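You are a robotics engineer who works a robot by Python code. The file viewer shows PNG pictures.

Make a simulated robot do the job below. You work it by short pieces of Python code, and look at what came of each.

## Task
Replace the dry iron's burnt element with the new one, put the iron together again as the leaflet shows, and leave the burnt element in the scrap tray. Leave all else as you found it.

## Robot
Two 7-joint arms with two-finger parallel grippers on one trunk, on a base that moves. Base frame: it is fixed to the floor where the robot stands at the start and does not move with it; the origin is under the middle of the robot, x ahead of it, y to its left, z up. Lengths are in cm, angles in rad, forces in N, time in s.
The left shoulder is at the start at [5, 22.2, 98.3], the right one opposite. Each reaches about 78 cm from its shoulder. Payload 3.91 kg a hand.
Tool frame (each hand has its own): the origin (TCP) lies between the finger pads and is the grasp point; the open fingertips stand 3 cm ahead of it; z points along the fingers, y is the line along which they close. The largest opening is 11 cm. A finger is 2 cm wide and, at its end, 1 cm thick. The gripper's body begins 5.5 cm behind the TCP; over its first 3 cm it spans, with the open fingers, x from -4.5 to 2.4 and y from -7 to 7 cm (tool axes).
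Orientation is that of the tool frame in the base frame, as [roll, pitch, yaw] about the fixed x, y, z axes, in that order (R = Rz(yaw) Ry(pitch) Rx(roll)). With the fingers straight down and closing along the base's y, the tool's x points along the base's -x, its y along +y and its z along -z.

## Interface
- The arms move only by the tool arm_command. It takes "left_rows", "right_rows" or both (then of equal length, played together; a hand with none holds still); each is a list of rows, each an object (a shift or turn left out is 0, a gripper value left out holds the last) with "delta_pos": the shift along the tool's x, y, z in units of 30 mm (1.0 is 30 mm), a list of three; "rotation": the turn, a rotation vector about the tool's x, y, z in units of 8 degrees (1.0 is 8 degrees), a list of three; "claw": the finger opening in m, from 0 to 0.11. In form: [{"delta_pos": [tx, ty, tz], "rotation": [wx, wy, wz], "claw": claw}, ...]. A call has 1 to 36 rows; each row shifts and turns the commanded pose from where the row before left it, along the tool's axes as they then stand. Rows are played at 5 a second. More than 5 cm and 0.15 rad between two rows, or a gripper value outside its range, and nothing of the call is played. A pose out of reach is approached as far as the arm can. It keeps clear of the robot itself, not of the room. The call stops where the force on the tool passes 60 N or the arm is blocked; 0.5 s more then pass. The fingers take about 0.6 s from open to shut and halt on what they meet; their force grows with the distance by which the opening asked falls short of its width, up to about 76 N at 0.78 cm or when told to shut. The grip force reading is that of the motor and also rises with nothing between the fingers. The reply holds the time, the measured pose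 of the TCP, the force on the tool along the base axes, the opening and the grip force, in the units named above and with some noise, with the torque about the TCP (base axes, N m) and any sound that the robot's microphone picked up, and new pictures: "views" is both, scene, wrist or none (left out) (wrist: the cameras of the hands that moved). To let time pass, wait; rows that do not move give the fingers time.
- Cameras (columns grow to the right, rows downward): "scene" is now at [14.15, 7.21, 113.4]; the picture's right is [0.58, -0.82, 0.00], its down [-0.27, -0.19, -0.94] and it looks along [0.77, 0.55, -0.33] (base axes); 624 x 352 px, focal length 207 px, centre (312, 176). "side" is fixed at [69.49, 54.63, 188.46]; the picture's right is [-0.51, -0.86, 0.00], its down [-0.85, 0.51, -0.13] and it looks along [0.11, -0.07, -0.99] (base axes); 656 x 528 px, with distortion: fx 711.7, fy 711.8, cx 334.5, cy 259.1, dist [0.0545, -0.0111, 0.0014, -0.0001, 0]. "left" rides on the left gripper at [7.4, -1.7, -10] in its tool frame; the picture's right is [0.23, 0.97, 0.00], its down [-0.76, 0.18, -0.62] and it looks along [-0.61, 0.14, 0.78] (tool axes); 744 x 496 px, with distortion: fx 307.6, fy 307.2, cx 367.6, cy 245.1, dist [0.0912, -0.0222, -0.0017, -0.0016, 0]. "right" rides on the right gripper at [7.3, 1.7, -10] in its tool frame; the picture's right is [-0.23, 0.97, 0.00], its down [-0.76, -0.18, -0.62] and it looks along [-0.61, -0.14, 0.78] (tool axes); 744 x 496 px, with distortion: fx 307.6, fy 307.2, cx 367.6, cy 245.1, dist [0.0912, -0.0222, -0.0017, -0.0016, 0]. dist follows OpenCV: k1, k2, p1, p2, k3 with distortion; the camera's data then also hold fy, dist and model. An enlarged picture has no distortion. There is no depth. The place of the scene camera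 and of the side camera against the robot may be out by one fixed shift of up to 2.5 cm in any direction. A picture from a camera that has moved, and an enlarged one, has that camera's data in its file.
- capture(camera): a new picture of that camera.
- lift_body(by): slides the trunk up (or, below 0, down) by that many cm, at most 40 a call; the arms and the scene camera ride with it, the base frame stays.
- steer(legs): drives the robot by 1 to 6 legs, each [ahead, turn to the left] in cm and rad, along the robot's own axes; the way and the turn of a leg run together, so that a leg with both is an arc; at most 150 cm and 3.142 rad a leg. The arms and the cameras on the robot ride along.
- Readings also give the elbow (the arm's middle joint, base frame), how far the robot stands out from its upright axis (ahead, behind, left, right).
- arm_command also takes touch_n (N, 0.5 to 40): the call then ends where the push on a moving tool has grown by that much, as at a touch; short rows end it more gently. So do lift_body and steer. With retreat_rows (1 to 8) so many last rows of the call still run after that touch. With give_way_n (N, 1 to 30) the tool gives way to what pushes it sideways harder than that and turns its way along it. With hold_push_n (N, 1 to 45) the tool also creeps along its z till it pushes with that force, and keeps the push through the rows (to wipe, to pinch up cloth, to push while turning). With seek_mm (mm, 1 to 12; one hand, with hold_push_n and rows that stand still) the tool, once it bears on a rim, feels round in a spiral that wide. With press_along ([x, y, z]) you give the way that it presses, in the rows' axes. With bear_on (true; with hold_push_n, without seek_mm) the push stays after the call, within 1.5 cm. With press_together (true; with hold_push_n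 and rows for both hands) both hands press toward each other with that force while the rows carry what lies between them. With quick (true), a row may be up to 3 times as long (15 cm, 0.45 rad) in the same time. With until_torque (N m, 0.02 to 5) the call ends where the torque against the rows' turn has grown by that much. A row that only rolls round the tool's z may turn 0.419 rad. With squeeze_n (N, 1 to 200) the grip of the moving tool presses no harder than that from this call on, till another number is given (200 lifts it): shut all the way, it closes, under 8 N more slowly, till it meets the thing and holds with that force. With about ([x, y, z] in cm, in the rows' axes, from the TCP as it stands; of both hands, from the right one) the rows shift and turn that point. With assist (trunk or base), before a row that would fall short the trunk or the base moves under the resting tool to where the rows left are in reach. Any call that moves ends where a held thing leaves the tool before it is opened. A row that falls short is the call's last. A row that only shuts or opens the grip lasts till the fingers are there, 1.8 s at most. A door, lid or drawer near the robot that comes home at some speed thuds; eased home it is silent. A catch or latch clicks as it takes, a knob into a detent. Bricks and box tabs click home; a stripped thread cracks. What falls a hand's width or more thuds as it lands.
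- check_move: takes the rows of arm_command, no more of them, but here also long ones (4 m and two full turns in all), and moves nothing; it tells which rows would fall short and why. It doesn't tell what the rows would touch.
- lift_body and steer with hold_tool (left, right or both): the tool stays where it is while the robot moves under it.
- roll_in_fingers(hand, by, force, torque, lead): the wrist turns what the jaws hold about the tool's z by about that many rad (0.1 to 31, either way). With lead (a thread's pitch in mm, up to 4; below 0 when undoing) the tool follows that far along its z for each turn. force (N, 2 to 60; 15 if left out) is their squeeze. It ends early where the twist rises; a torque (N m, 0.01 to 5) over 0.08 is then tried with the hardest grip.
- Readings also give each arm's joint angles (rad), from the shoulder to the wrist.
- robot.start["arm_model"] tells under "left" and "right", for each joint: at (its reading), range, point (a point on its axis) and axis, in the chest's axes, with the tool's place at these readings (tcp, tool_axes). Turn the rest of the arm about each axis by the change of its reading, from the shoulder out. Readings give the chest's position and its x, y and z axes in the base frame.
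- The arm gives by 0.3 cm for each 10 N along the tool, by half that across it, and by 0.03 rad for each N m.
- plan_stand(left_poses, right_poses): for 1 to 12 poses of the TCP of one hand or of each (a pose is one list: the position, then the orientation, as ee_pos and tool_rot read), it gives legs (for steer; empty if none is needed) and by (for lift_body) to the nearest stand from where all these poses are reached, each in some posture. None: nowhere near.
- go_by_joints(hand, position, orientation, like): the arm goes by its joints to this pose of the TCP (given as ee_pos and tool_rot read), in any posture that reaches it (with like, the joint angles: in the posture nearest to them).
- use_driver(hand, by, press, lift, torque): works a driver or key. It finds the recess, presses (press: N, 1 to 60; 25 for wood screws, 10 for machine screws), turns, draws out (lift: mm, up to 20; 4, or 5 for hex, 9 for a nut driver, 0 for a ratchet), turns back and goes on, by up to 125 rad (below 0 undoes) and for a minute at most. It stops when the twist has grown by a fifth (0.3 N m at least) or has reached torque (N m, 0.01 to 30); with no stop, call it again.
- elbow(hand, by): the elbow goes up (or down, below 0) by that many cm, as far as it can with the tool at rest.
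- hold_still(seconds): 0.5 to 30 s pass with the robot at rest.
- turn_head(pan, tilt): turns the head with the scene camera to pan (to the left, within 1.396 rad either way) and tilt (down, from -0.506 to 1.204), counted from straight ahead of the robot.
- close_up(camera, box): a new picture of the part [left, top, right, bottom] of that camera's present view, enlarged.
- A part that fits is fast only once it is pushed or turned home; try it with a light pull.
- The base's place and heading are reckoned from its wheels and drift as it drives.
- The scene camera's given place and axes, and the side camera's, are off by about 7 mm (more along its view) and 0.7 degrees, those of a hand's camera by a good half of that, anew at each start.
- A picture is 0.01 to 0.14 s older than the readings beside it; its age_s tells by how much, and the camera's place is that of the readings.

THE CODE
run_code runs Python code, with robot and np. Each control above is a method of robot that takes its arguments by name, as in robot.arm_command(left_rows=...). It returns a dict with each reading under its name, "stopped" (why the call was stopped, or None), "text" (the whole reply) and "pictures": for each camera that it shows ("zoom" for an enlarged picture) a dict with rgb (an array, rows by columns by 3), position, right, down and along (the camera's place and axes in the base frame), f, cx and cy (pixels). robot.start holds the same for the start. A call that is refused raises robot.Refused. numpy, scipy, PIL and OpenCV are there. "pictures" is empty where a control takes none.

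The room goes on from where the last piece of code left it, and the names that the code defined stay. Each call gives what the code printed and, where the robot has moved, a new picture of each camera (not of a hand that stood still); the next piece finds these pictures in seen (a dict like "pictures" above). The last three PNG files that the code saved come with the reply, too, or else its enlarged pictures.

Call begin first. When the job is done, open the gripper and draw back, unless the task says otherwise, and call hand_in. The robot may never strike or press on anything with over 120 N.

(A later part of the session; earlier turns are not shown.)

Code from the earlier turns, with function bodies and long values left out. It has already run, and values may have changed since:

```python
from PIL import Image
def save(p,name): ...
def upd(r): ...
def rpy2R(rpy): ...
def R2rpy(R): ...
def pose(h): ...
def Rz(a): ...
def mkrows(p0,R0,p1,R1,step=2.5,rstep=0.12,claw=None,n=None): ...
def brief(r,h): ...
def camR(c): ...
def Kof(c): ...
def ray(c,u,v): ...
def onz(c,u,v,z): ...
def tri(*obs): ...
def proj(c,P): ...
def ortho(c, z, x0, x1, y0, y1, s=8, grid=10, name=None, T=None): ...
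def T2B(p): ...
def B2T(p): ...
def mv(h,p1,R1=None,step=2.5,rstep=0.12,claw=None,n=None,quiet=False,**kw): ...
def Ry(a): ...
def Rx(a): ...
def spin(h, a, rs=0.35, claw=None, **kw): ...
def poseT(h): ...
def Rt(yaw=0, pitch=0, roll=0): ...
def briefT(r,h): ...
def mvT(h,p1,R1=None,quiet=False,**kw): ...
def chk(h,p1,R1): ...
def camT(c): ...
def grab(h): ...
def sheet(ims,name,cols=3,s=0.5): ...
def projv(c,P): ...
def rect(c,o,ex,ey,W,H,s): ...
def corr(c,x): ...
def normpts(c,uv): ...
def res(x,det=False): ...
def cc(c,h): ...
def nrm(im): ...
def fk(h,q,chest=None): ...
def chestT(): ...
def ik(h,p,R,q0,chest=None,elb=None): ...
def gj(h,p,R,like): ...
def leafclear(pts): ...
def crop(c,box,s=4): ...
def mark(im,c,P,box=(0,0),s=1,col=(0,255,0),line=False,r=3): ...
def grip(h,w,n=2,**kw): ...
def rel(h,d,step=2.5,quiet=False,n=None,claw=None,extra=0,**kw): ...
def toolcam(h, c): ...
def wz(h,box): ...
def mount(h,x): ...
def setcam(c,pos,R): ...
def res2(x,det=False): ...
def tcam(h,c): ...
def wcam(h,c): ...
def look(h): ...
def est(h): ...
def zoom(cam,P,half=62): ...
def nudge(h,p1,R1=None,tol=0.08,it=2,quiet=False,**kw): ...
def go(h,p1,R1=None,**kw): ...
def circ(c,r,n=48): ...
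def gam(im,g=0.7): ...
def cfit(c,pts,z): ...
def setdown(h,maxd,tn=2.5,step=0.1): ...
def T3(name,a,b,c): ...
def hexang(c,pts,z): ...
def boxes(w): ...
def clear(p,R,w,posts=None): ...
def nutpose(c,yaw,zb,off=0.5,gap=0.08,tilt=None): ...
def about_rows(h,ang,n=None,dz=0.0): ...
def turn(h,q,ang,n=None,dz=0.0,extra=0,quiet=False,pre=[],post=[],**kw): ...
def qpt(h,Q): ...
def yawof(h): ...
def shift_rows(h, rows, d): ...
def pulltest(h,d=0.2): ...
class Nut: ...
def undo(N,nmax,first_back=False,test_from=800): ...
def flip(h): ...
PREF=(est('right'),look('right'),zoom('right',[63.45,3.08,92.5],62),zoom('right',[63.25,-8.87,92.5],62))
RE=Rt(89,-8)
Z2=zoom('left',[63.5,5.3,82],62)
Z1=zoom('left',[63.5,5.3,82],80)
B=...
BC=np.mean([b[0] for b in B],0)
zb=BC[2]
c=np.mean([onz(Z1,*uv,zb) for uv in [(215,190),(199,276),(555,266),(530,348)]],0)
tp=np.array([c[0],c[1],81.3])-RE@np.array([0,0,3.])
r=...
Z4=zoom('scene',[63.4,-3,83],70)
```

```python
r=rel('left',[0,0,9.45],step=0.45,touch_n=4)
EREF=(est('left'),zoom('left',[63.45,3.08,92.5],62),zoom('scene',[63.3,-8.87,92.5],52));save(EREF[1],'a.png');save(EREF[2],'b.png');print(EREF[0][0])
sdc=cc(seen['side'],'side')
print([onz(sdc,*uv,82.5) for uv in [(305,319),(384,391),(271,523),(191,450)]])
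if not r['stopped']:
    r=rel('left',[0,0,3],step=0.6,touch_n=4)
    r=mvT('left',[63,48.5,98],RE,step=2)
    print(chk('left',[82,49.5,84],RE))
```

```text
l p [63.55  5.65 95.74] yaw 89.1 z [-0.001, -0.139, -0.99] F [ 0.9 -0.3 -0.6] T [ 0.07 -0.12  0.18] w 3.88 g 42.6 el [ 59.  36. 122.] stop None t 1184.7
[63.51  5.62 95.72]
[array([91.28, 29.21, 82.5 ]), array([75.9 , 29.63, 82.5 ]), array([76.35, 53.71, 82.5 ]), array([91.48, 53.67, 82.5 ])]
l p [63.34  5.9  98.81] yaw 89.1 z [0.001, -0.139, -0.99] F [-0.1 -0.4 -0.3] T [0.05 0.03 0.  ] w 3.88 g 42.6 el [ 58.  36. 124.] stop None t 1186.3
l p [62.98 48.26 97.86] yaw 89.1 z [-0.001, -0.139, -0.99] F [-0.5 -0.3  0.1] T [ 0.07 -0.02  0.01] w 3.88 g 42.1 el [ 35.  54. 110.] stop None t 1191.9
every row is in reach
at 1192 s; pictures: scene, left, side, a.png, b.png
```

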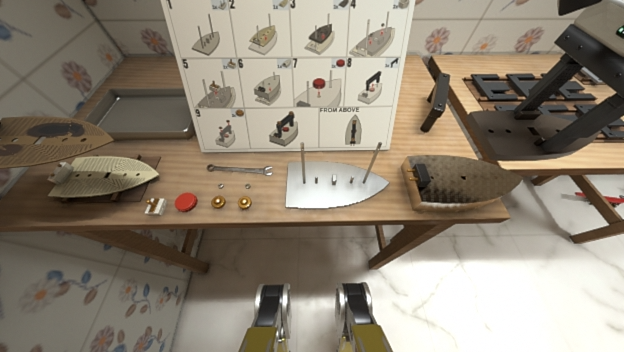

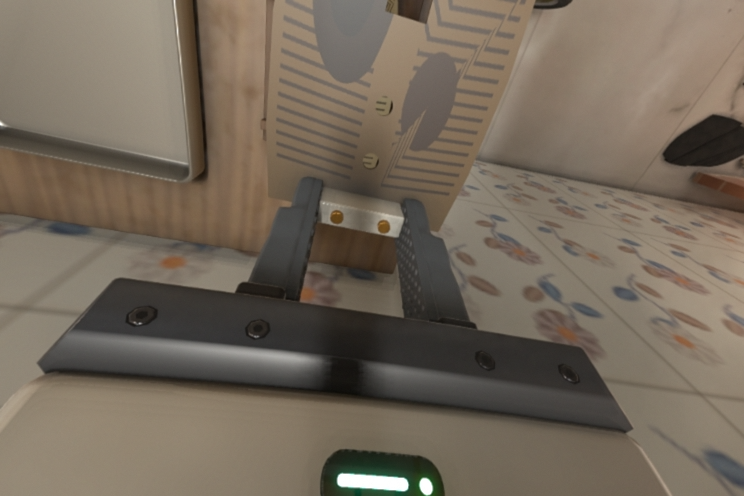

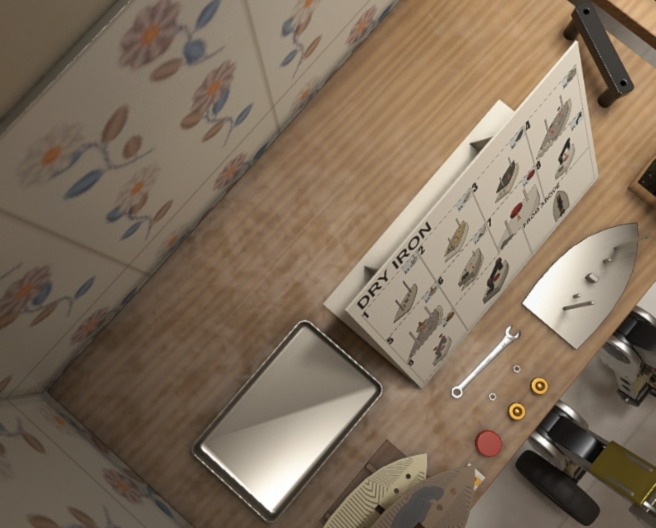

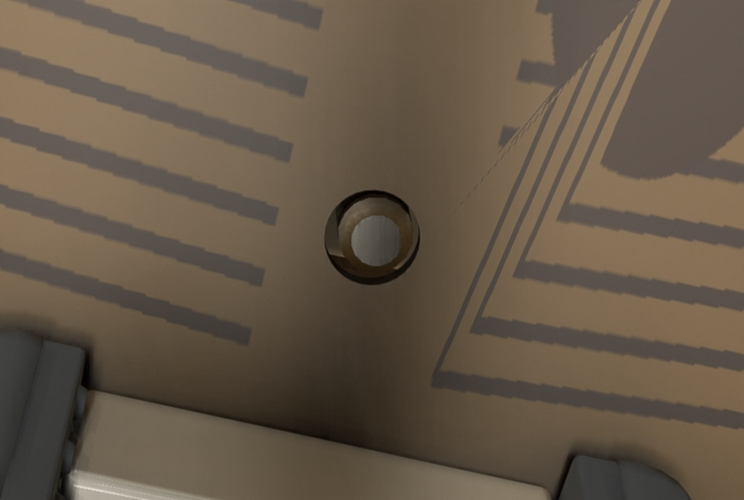

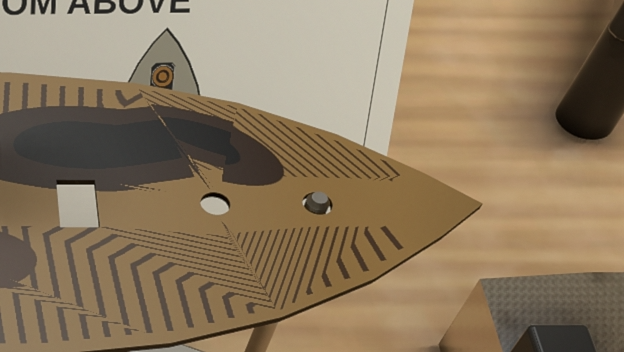

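```python
print(chk('left',[82.5,50.3,83.6],RE))
r=mvT('left',[82.5,50.2,94],RE,step=1.5)
r=go('left',[82.5,50.2,86.5],RE,step=1,touch_n=3)
z=zoom('side',[83,41,82],130);save(z,'a.png')
```

```text
every row is in reach
l p [82.53 50.29 93.92] yaw 89.0 z [-0.004, -0.139, -0.99] F [-0.1 -0.4 -0.3] T [-0.   -0.03  0.01] w 3.88 g 42.3 el [ 55.  45. 114.] stop None t 1195.7
l p [82.61 50.28 86.55] yaw 89.0 z [-0.005, -0.139, -0.99] F [ 0.1 -0.7 -0.6] T [ 0.05  0.03 -0.02] w 3.88 g 42.9 el [ 55.  45. 110.] stop None t 1199.6
   est [82.52 50.25 86.56]
at 1200 s; pictures: scene, left, side, a.png
```

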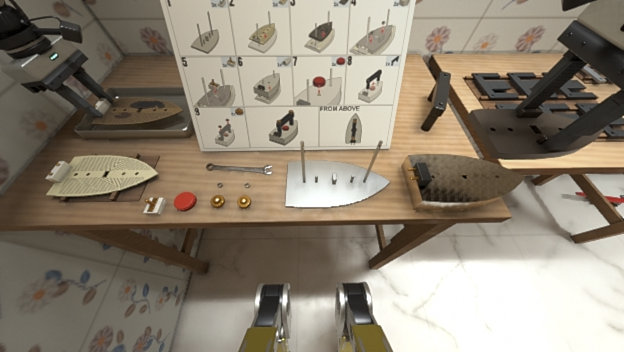

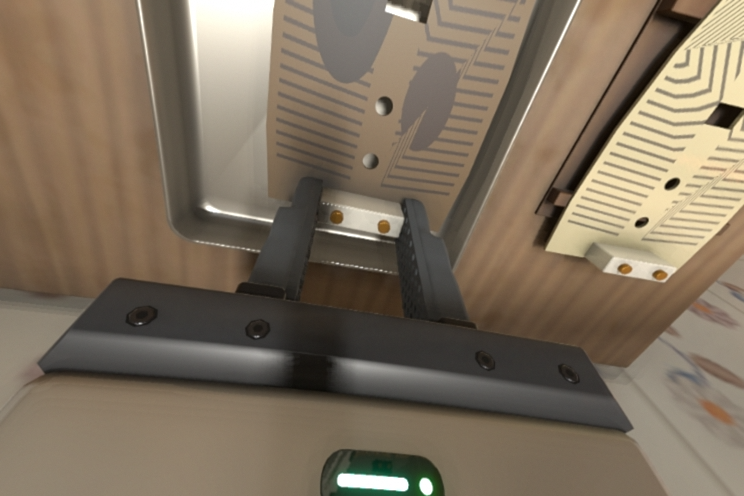

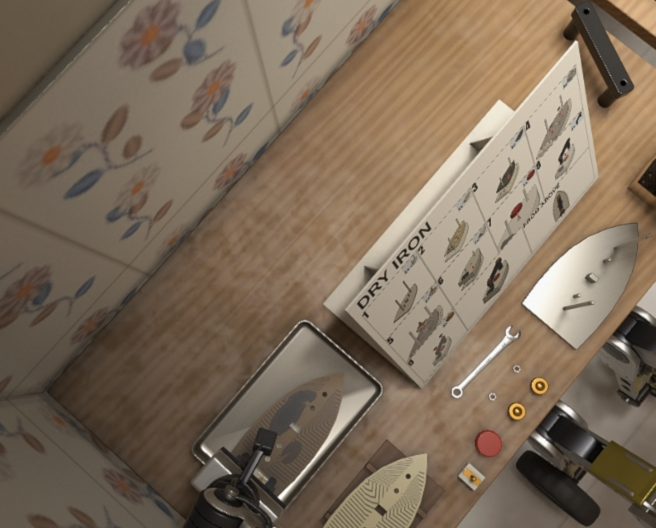

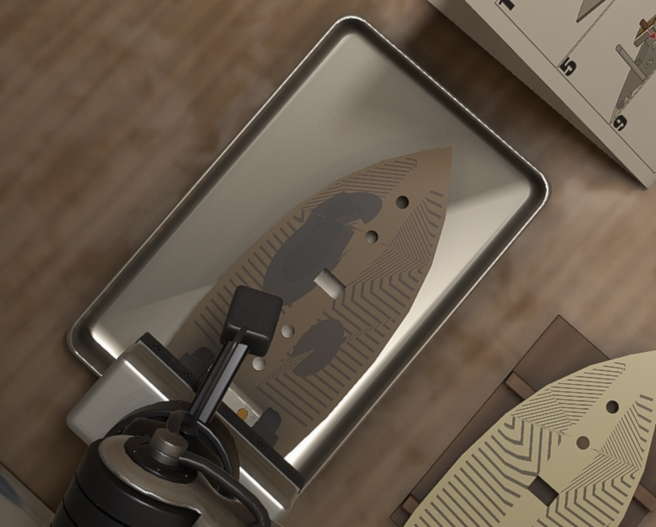

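```python
r=rel('left',[0.4,0,-2.0],step=0.3,touch_n=2.5)
if r['stopped'] or setdown('left',1.6,tn=2.5):
    print(est('left')[0])
    r=grip('left',0.054,n=3)
    r=rel('left',[-0.5,0,9],step=1.2)
    r=go('left',[65.5,49.5,94],RE)
    C1=look('left');Z1=zoom('left',[65.5,50.5,83],80);save(Z1,'a.png')
z=zoom('side',[83,41,82],130);save(z,'b.png')
```

```text
l p [82.89 50.35 84.55] yaw 89.0 z [-0.005, -0.139, -0.99] F [-0.8  0.6 -1.2] T [ 0.03 -0.02  0.05] w 3.88 g 42.7 el [ 56.  44. 109.] stop None t 1201.5
l p [82.84 50.28 83.86] yaw 89.0 z [-0.004, -0.139, -0.99] F [ 0.  -0.2  0.3] T [ 0.   -0.02  0.01] w 3.88 g 42.2 el [ 57.  44. 108.] stop None t 1204.7
   touched stopped in row 11 (left hand): the force on the tool changed
[82.8  50.31 83.81]
l p [82.86 50.27 83.85] yaw 89.0 z [-0.004, -0.139, -0.99] F [-0.7  0.  -0.6] T [-0.01  0.01  0.01] w 5.38 g 0.1 el [ 57.  44. 109.] stop None t 1205.7
l p [82.57 50.09 92.93] yaw 89.0 z [-0.004, -0.139, -0.99] F [-0.2 -0.5 -0.6] T [0.03 0.01 0.01] w 5.38 g 0.0 el [ 54.  45. 113.] stop None t 1208.4
l p [65.66 49.58 93.99] yaw 89.0 z [-0.002, -0.138, -0.99] F [ 0.4 -0.1 -0.3] T [-0.01 -0.01  0.02] w 5.38 g 0.1 el [ 37.  54. 110.] stop None t 1211.2
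   est [65.59 49.51 93.98]
at 1211 s; pictures: scene, left, side, a.png, b.png
```

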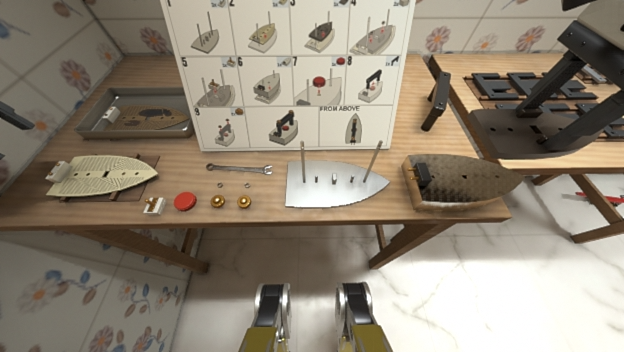

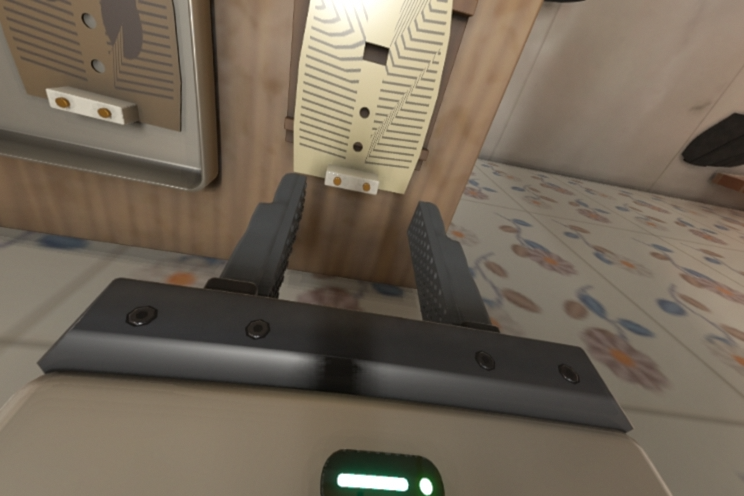

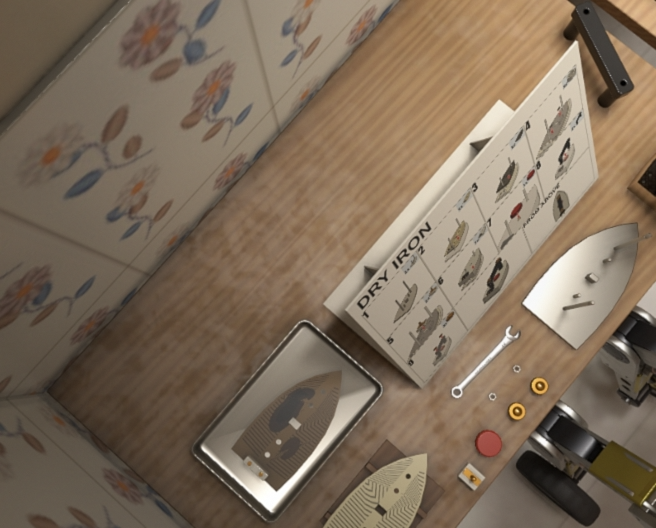

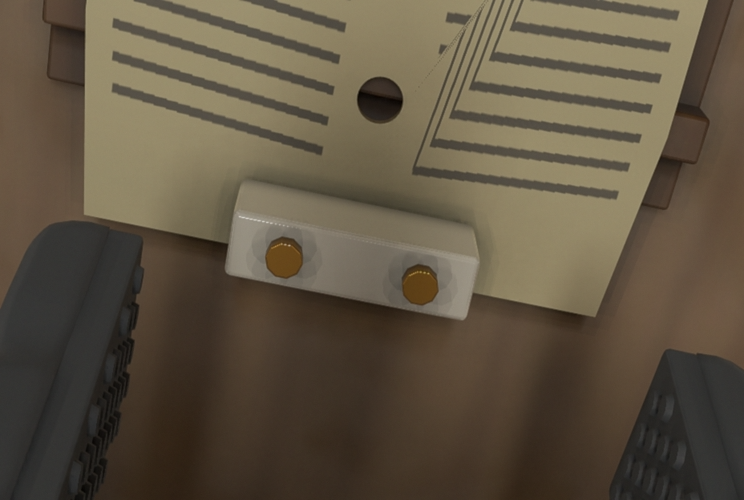

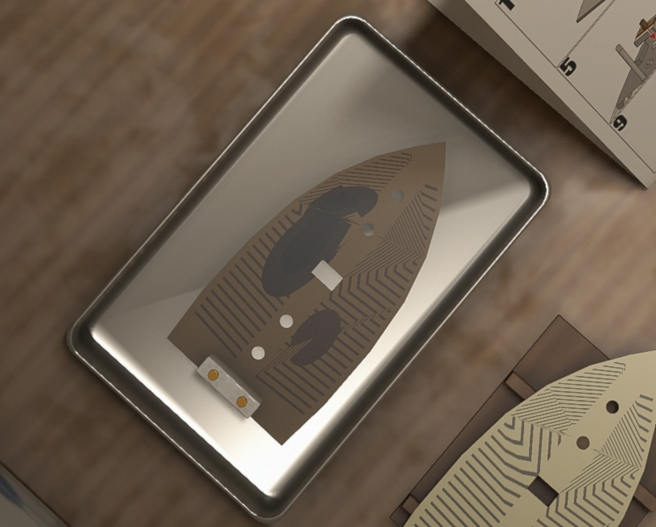

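```python
pts=[(236,212),(224,274),(480,256),(466,320)]
for z in [83,83.5,84,84.5]:
    P=np.array([onz(Z1,*uv,z) for uv in pts]);print(z,P.mean(0),np.linalg.norm(P[0]-P[2]).round(3),np.linalg.norm(P[1]-P[3]).round(3),onz(Z1,380,100,z-1.8),np.degrees(np.arctan2(*(onz(Z1,84,215,z-1.8)-onz(Z1,596,317,z-1.8))[1::-1])).round(2))
r=go('left',[65.6,50.3,88.5],Rt(90,-8),step=1,touch_n=3)
Z2=zoom('left',[65.5,50,83],80);save(Z2,'a.png')
```

```text
83 [65.72 50.86 83.  ] 3.924 3.99 [65.71 48.63 81.2 ] -0.11
83.5 [65.75 50.69 83.5 ] 3.836 3.901 [65.74 48.52 81.7 ] -0.11
84 [65.78 50.51 84.  ] 3.748 3.811 [65.77 48.4  82.2 ] -0.11
84.5 [65.82 50.33 84.5 ] 3.659 3.721 [65.8  48.28 82.7 ] -0.11
l p [65.66 50.47 88.55] yaw 90.1 z [-0.003, -0.136, -0.991] F [-0.3  0.   0.1] T [-0.    0.02 -0.03] w 5.38 g 0.2 el [ 37.  53. 110.] stop None t 1215.2
   est [65.6  50.4  88.45]
at 1215 s; pictures: scene, left, side, a.png
```

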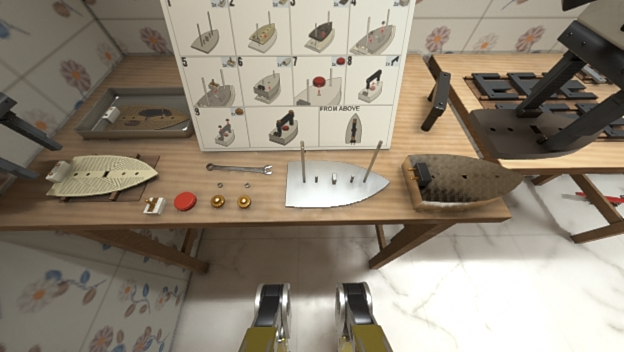

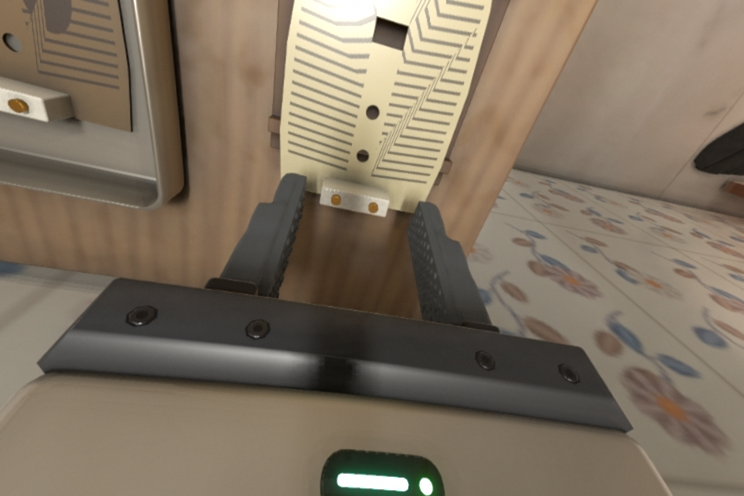

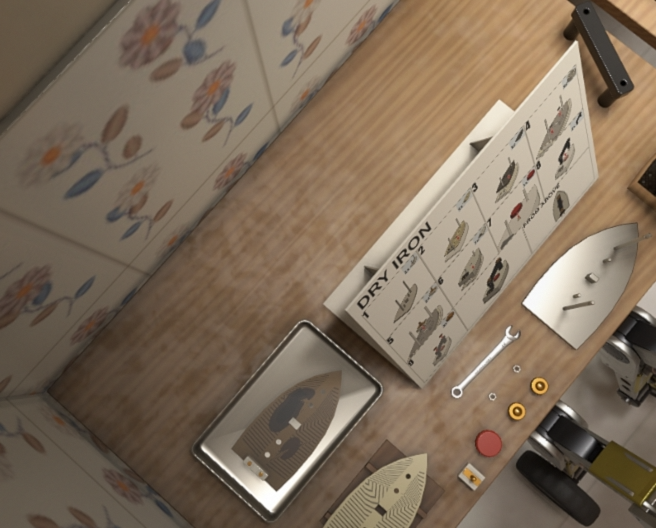

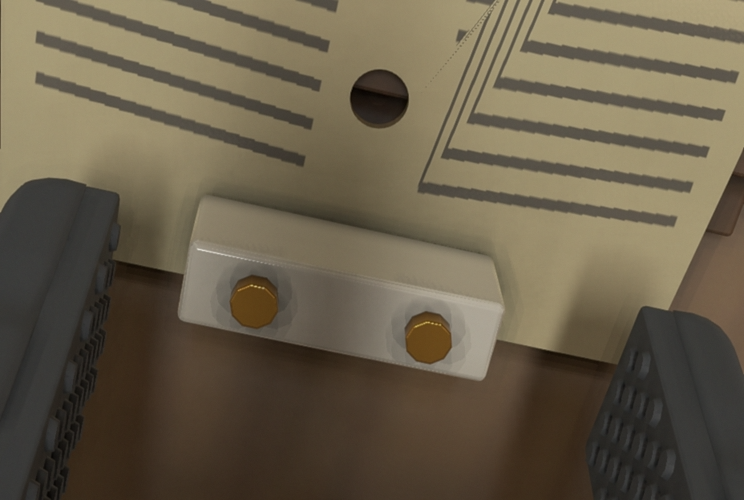

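```python
pts=[(192,241),(177,319),(505,302),(484,382)]
for z in [83,83.2]:
    P=np.array([onz(Z2,*uv,z) for uv in pts]);print(z,P.mean(0),np.linalg.norm(P[0]-P[2]).round(3),np.linalg.norm(P[1]-P[3]).round(3))
c=np.mean([onz(Z2,*uv,83.1) for uv in pts],0)
tp=np.array([c[0],c[1],81.6])-Rt(90,-8)@np.array([0,0,3.])
r=rel('left',np.r_[(tp-Z2['tool'][0])[:2],-1],step=0.5,touch_n=3)
r=rel('left',[0,0,tp[2]-est('left')[0][2]],step=0.3,touch_n=2.5)
Z1=zoom('left',c,80);save(Z1,'a.png')
if not r['stopped']:
    r=grip('left',0.046);r=grip('left',0.0,n=1,squeeze_n=15);r=grip('left',0.0,n=2,squeeze_n=45)
    print(est('left')[0])
    r=rel('left',[0,0,2],step=0.3,extra=1,touch_n=5)
    r=rel('left',[0,-1,10],step=1.5)
```

```text
83 [65.67 50.9  83.  ] 3.925 3.977
83.2 [65.69 50.82 83.2 ] 3.877 3.929
l p [65.63 51.37 87.5 ] yaw 90.1 z [-0.003, -0.137, -0.991] F [ 0.3  0.4 -0.1] T [-0.03  0.04  0.01] w 5.38 g 0.0 el [ 37.  54. 110.] stop None t 1216.2
l p [65.56 51.35 84.62] yaw 90.1 z [-0.003, -0.137, -0.991] F [-0.2 -0.  -0.3] T [-0.02 -0.02  0.03] w 5.38 g 0.0 el [ 38.  54. 110.] stop None t 1218.6
l p [65.75 51.34 84.55] yaw 90.1 z [-0.005, -0.136, -0.991] F [-0.3  0.6  0.3] T [-0.    0.02 -0.02] w 4.58 g 0.1 el [ 38.  53. 110.] stop None t 1219.9
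l p [65.76 51.24 84.66] yaw 90.0 z [-0.0, -0.141, -0.99] F [-0.5 -0.5 -0.2] T [ 0.02  0.03 -0.01] w 3.92 g 18.0 el [ 38.  53. 110.] stop None t 1220.7
l p [65.79 51.21 84.66] yaw 89.9 z [-0.001, -0.139, -0.99] F [ 0.1 -0.3  0.5] T [ 0.01 -0.04  0.03] w 3.9 g 42.4 el [ 38.  53. 110.] stop None t 1221.2
[65.69 51.28 84.67]
l p [65.64 51.21 86.63] yaw 90.0 z [-0.0, -0.139, -0.99] F [ 0.1  0.1 -0.6] T [0.05 0.02 0.  ] w 3.9 g 42.2 el [ 37.  53. 110.] stop None t 1223.0
l p [65.64 50.35 96.58] yaw 90.0 z [-0.0, -0.139, -0.99] F [0.5 0.6 0.4] T [ 0.07  0.02 -0.03] w 3.9 g 41.7 el [ 37.  53. 111.] stop None t 1224.8
at 1225 s; pictures: scene, left, side, a.png
```

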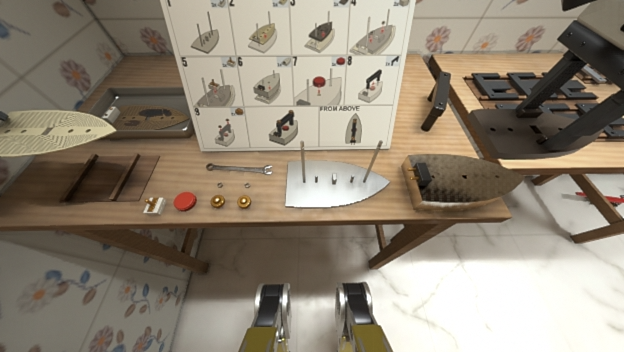

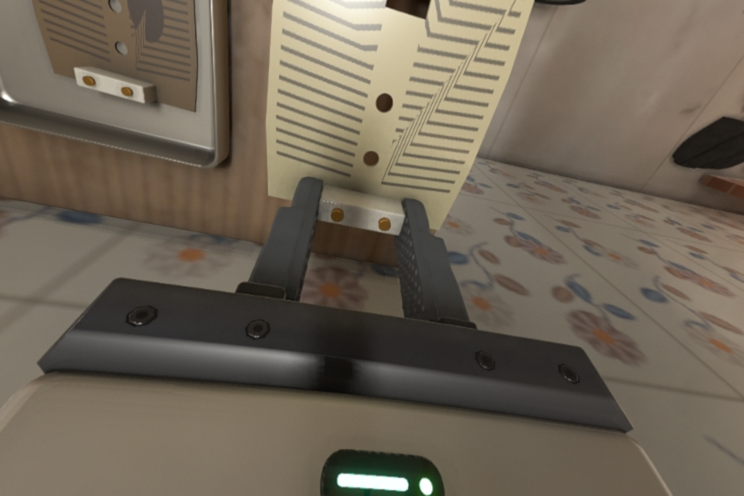

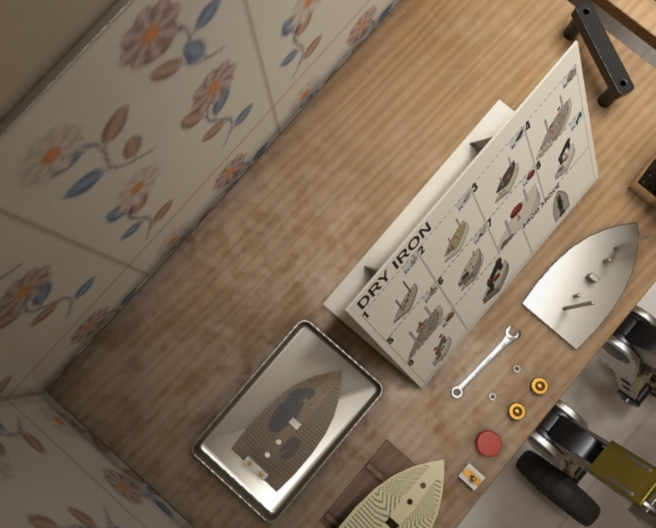

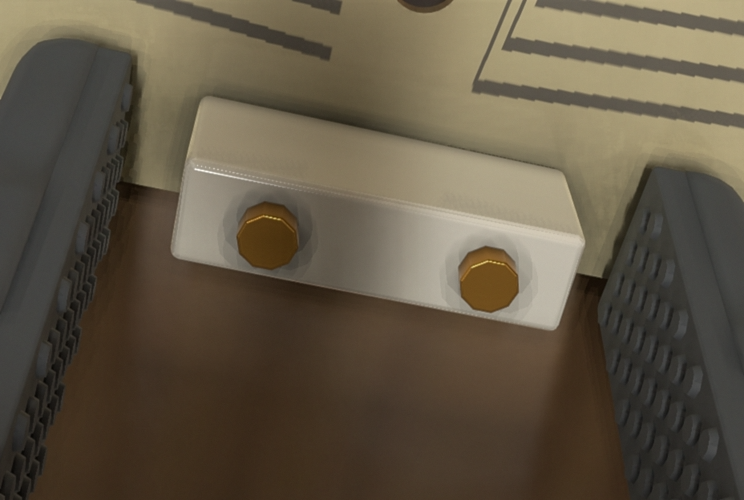

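```python
r=rel('left',[0,0,2.5])
r=mvT('left',[63.5,5.75,99],Rt(89.1,-8),step=2)
r=go('left',[63.5,5.72,96.4],Rt(89.1,-8),step=0.5,touch_n=2.5)
def two(h):
    a=zoom(h,[63.45,3.08,92.5],62);b=zoom('scene',[63.3,-8.87,92.5],52)
    save(a,'a.png');Image.fromarray(b['rgb']).resize((1248,704),Image.BICUBIC).save('b.png');return a,b
a,b=two('left')
```

```text
l p [65.6  50.33 99.11] yaw 89.9 z [-0.001, -0.139, -0.99] F [ 0.2  0.3 -0.2] T [ 0.06 -0.03  0.  ] w 3.9 g 42.3 el [ 38.  53. 111.] stop None t 1225.4
l p [63.81  5.63 99.08] yaw 89.0 z [-0.004, -0.138, -0.99] F [-0.2 -0.  -0.4] T [ 0.04 -0.01  0.01] w 3.9 g 42.4 el [ 59.  37. 119.] stop None t 1230.5
l p [63.55  5.72 96.35] yaw 89.0 z [-0.006, -0.143, -0.99] F [-0.7  0.5 -1. ] T [ 0.05 -0.01 -0.02] w 3.9 g 42.5 el [ 60.  37. 117.] stop None t 1233.2
   est [63.49  5.71 96.34]
at 1233 s; pictures: scene, left, side, a.png, b.png
```

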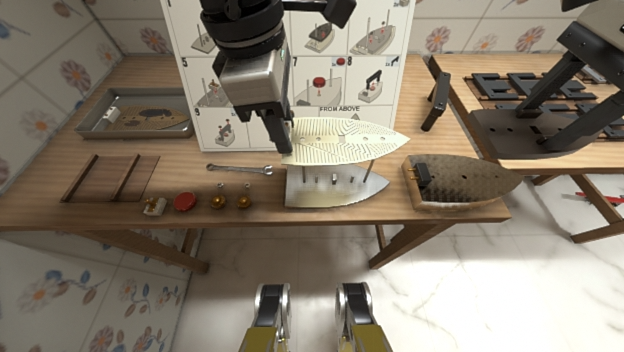

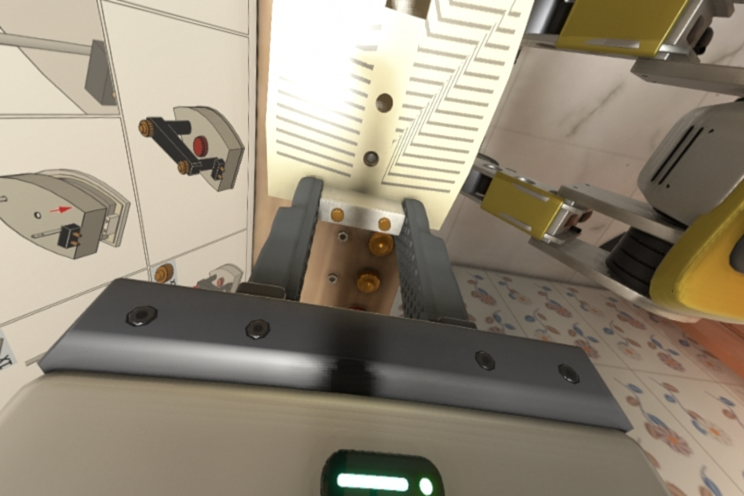

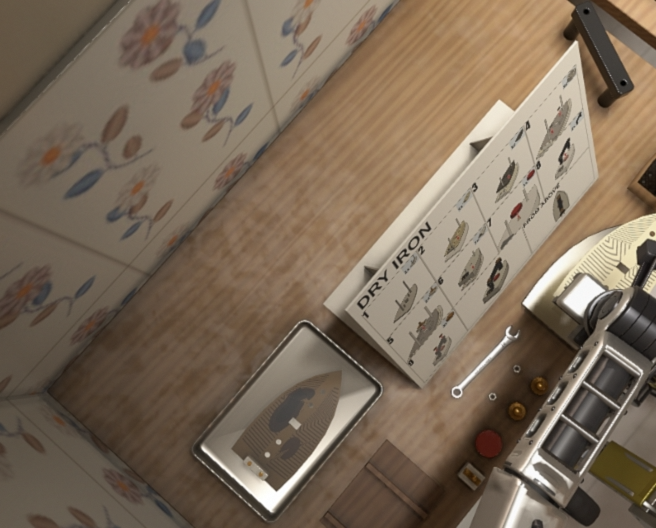

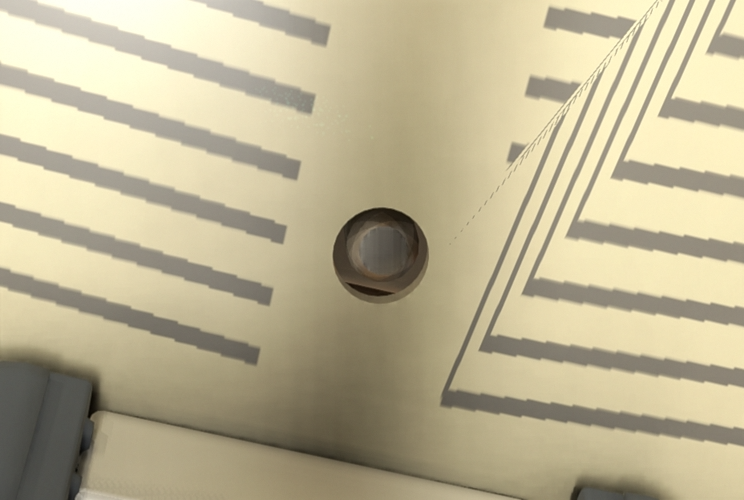

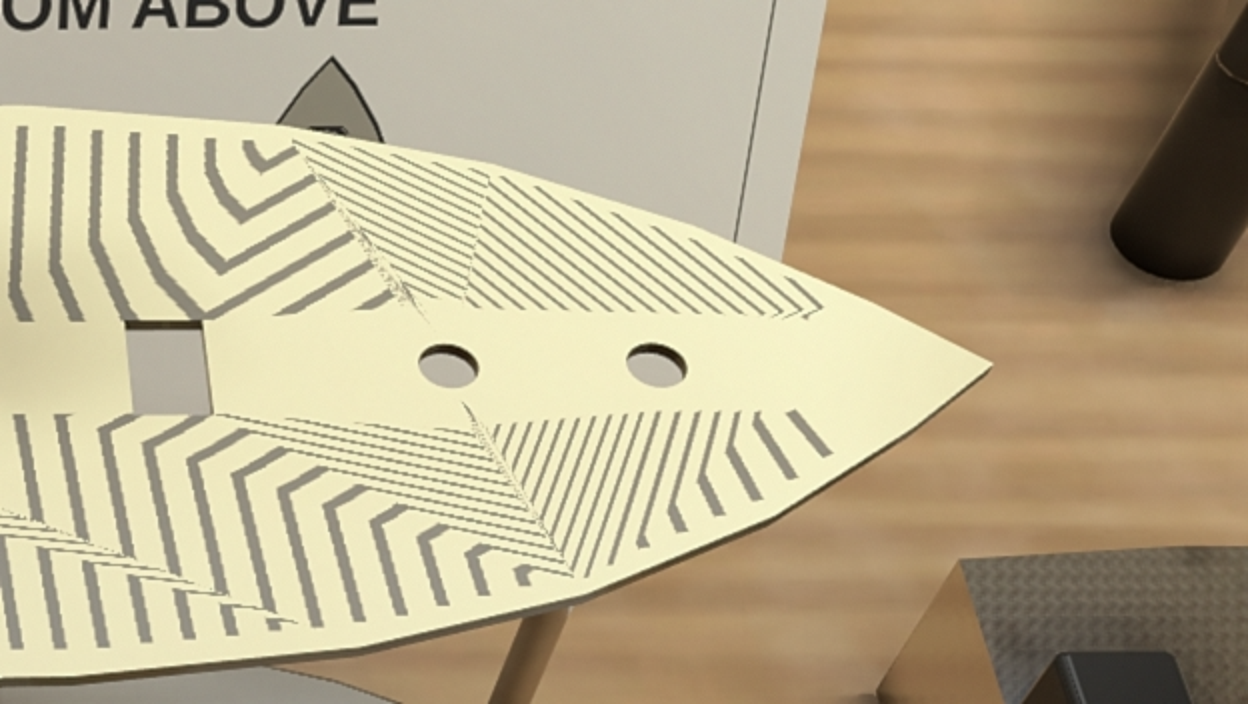

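```python
print(onz(b,328,182.5,93.15),onz(b,317.5,199.5,92.5))
r=rel('left',[0,0,-0.4],step=0.1,touch_n=2);print(est('left')[0])
a,b=two('left')
```

```text
[62.48 -8.93 93.15] [62.51 -8.86 92.5 ]
l p [63.67  5.72 96.11] yaw 89.0 z [-0.006, -0.143, -0.99] F [-0.3  1.3  1.9] T [ 0.07  0.03 -0.05] w 3.9 g 42.8 el [ 60.  37. 117.] stop stopped in row 4 (left hand): the force on the tool changed by as much as was asked; the commanded pose now lies on the row's line, as far along as the tool got t 1234.8
   >> stopped in row 4 (left hand): the force on the tool changed by as much as was asked; the commanded pose now lies on the row's line, as far along as the tool got
[63.64  5.68 96.06]
at 1235 s; pictures: scene, left, side, a.png, b.png
```

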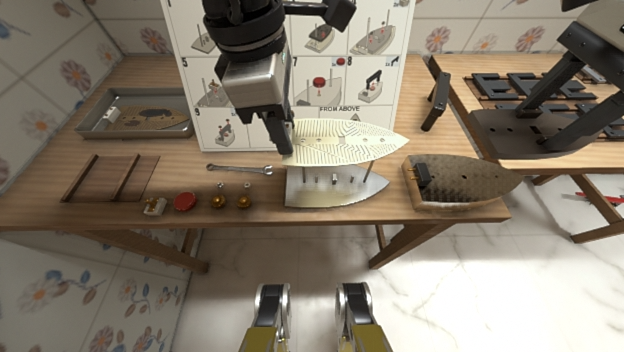

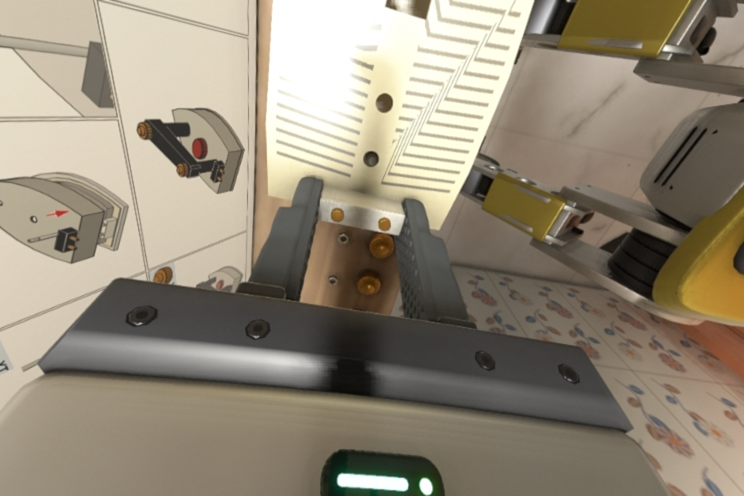

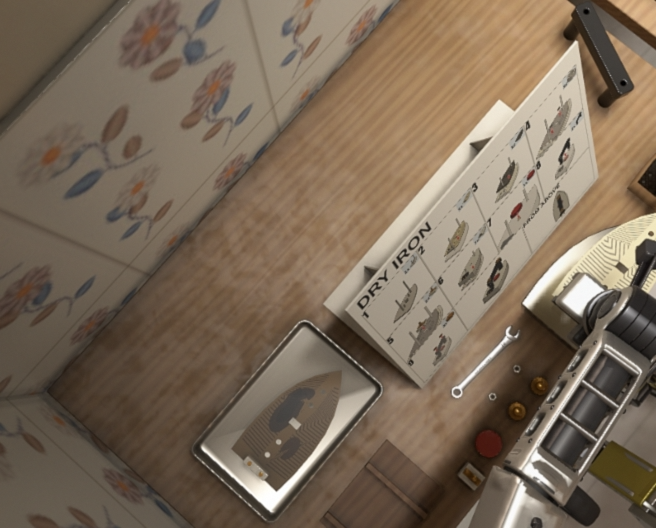

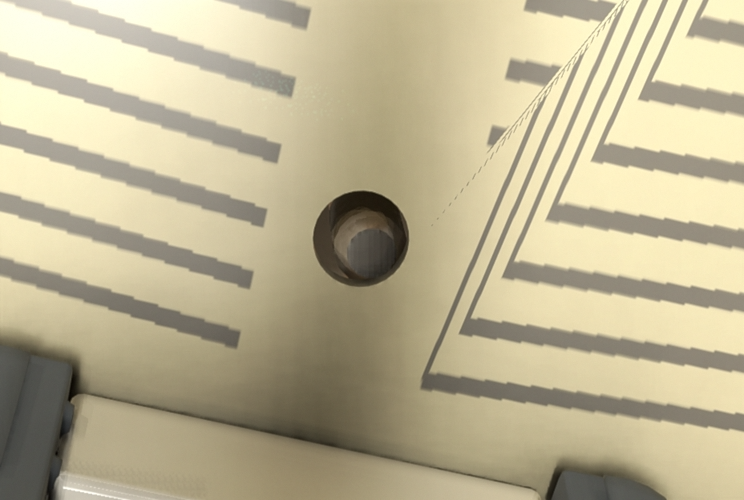

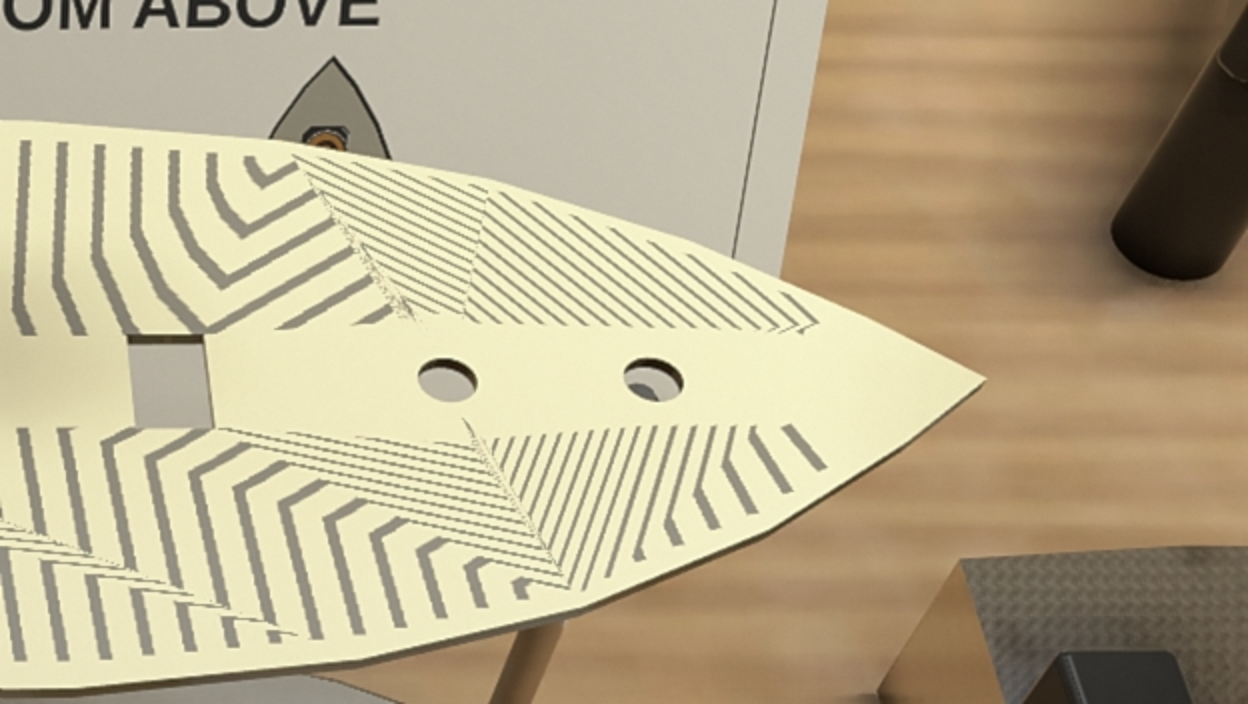

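```python
dr=onz(a,372,253,92.5)-onz(a,361,239,92.7);df=onz(b,320,198.5,92.5)-onz(b,326.5,190,92.7);print(dr,df)
r=rel('left',[dr[0],dr[1],0.05],n=1,extra=2)
a,b=two('left')
r=rel('left',[0,0,-0.8],step=0.1,touch_n=3);print(est('left')[0])
c=zoom('scene',[63.4,-3,92],70);save(c,'c.png')
```

```text
[-0.13  0.14 -0.2 ] [-0.1   0.13 -0.2 ]
l p [63.33  5.87 96.06] yaw 89.1 z [-0.004, -0.143, -0.99] F [-0.4 -0.7 -1. ] T [ 0.03  0.01 -0.02] w 3.9 g 43.0 el [ 60.  37. 117.] stop None t 1235.4
l p [63.62  5.82 95.39] yaw 89.1 z [-0.004, -0.143, -0.99] F [-0.8 -0.1 -1.4] T [ 0.07 -0.04  0.02] w 3.9 g 42.0 el [ 60.  37. 117.] stop None t 1237.3
[63.55  5.78 95.45]
at 1237 s; pictures: scene, left, side, a.png, b.png, c.png
```

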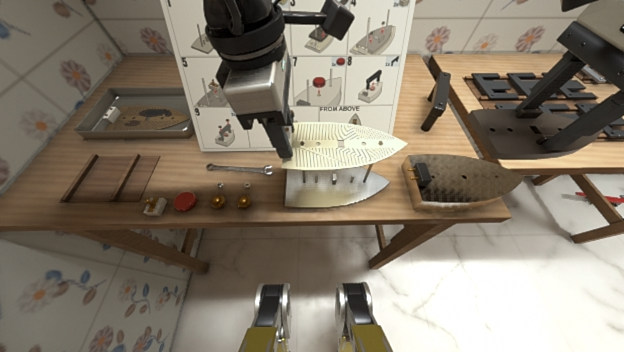

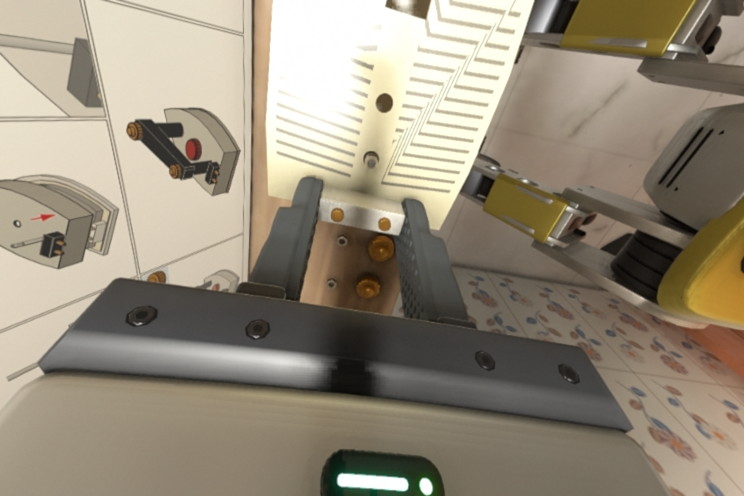

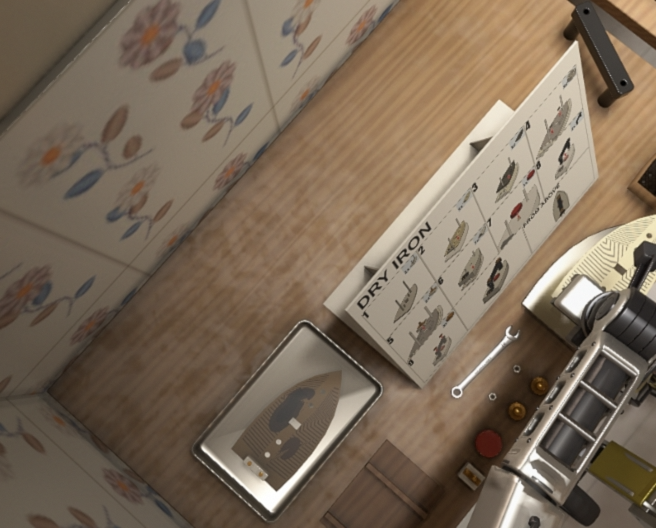

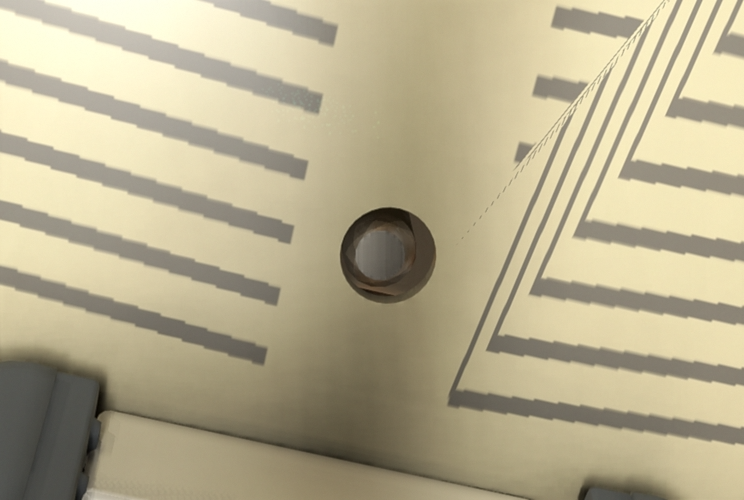

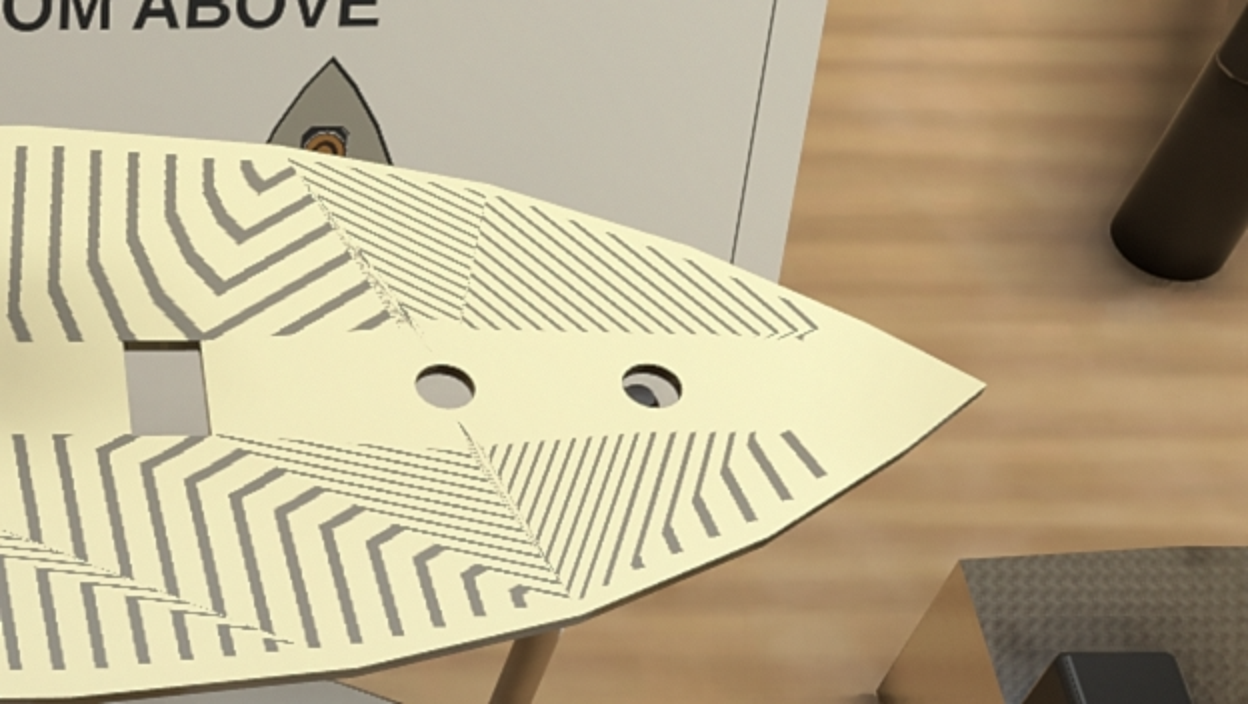

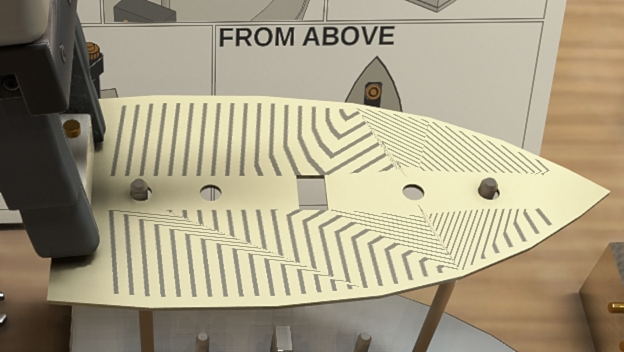

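```python
r=rel('left',[0,0,-8.5],step=0.4,touch_n=4)
if not r['stopped']:
    print(est('left')[0])
    setdown('left',3.0,tn=3.5,step=0.12);print(est('left')[0])
c=zoom('scene',[63.4,-3,82],70);save(c,'c.png')
```

```text
l p [63.41  5.87 86.79] yaw 89.1 z [-0.004, -0.143, -0.99] F [ 0.6 -0.5 -0.4] T [ 0.03 -0.02  0.03] w 3.9 g 42.1 el [ 61.  37. 112.] stop None t 1242.1
[63.36  5.86 86.81]
l p [63.41  5.91 84.22] yaw 89.0 z [-0.003, -0.144, -0.99] F [-0.3 -0.4  1.3] T [ 0.06 -0.07  0.02] w 3.9 g 42.5 el [ 61.  36. 111.] stop None t 1248.1
   touched stopped in row 25 (left hand): the force on the tool changed
[63.43  5.83 84.22]
at 1248 s; pictures: scene, left, side, c.png
```

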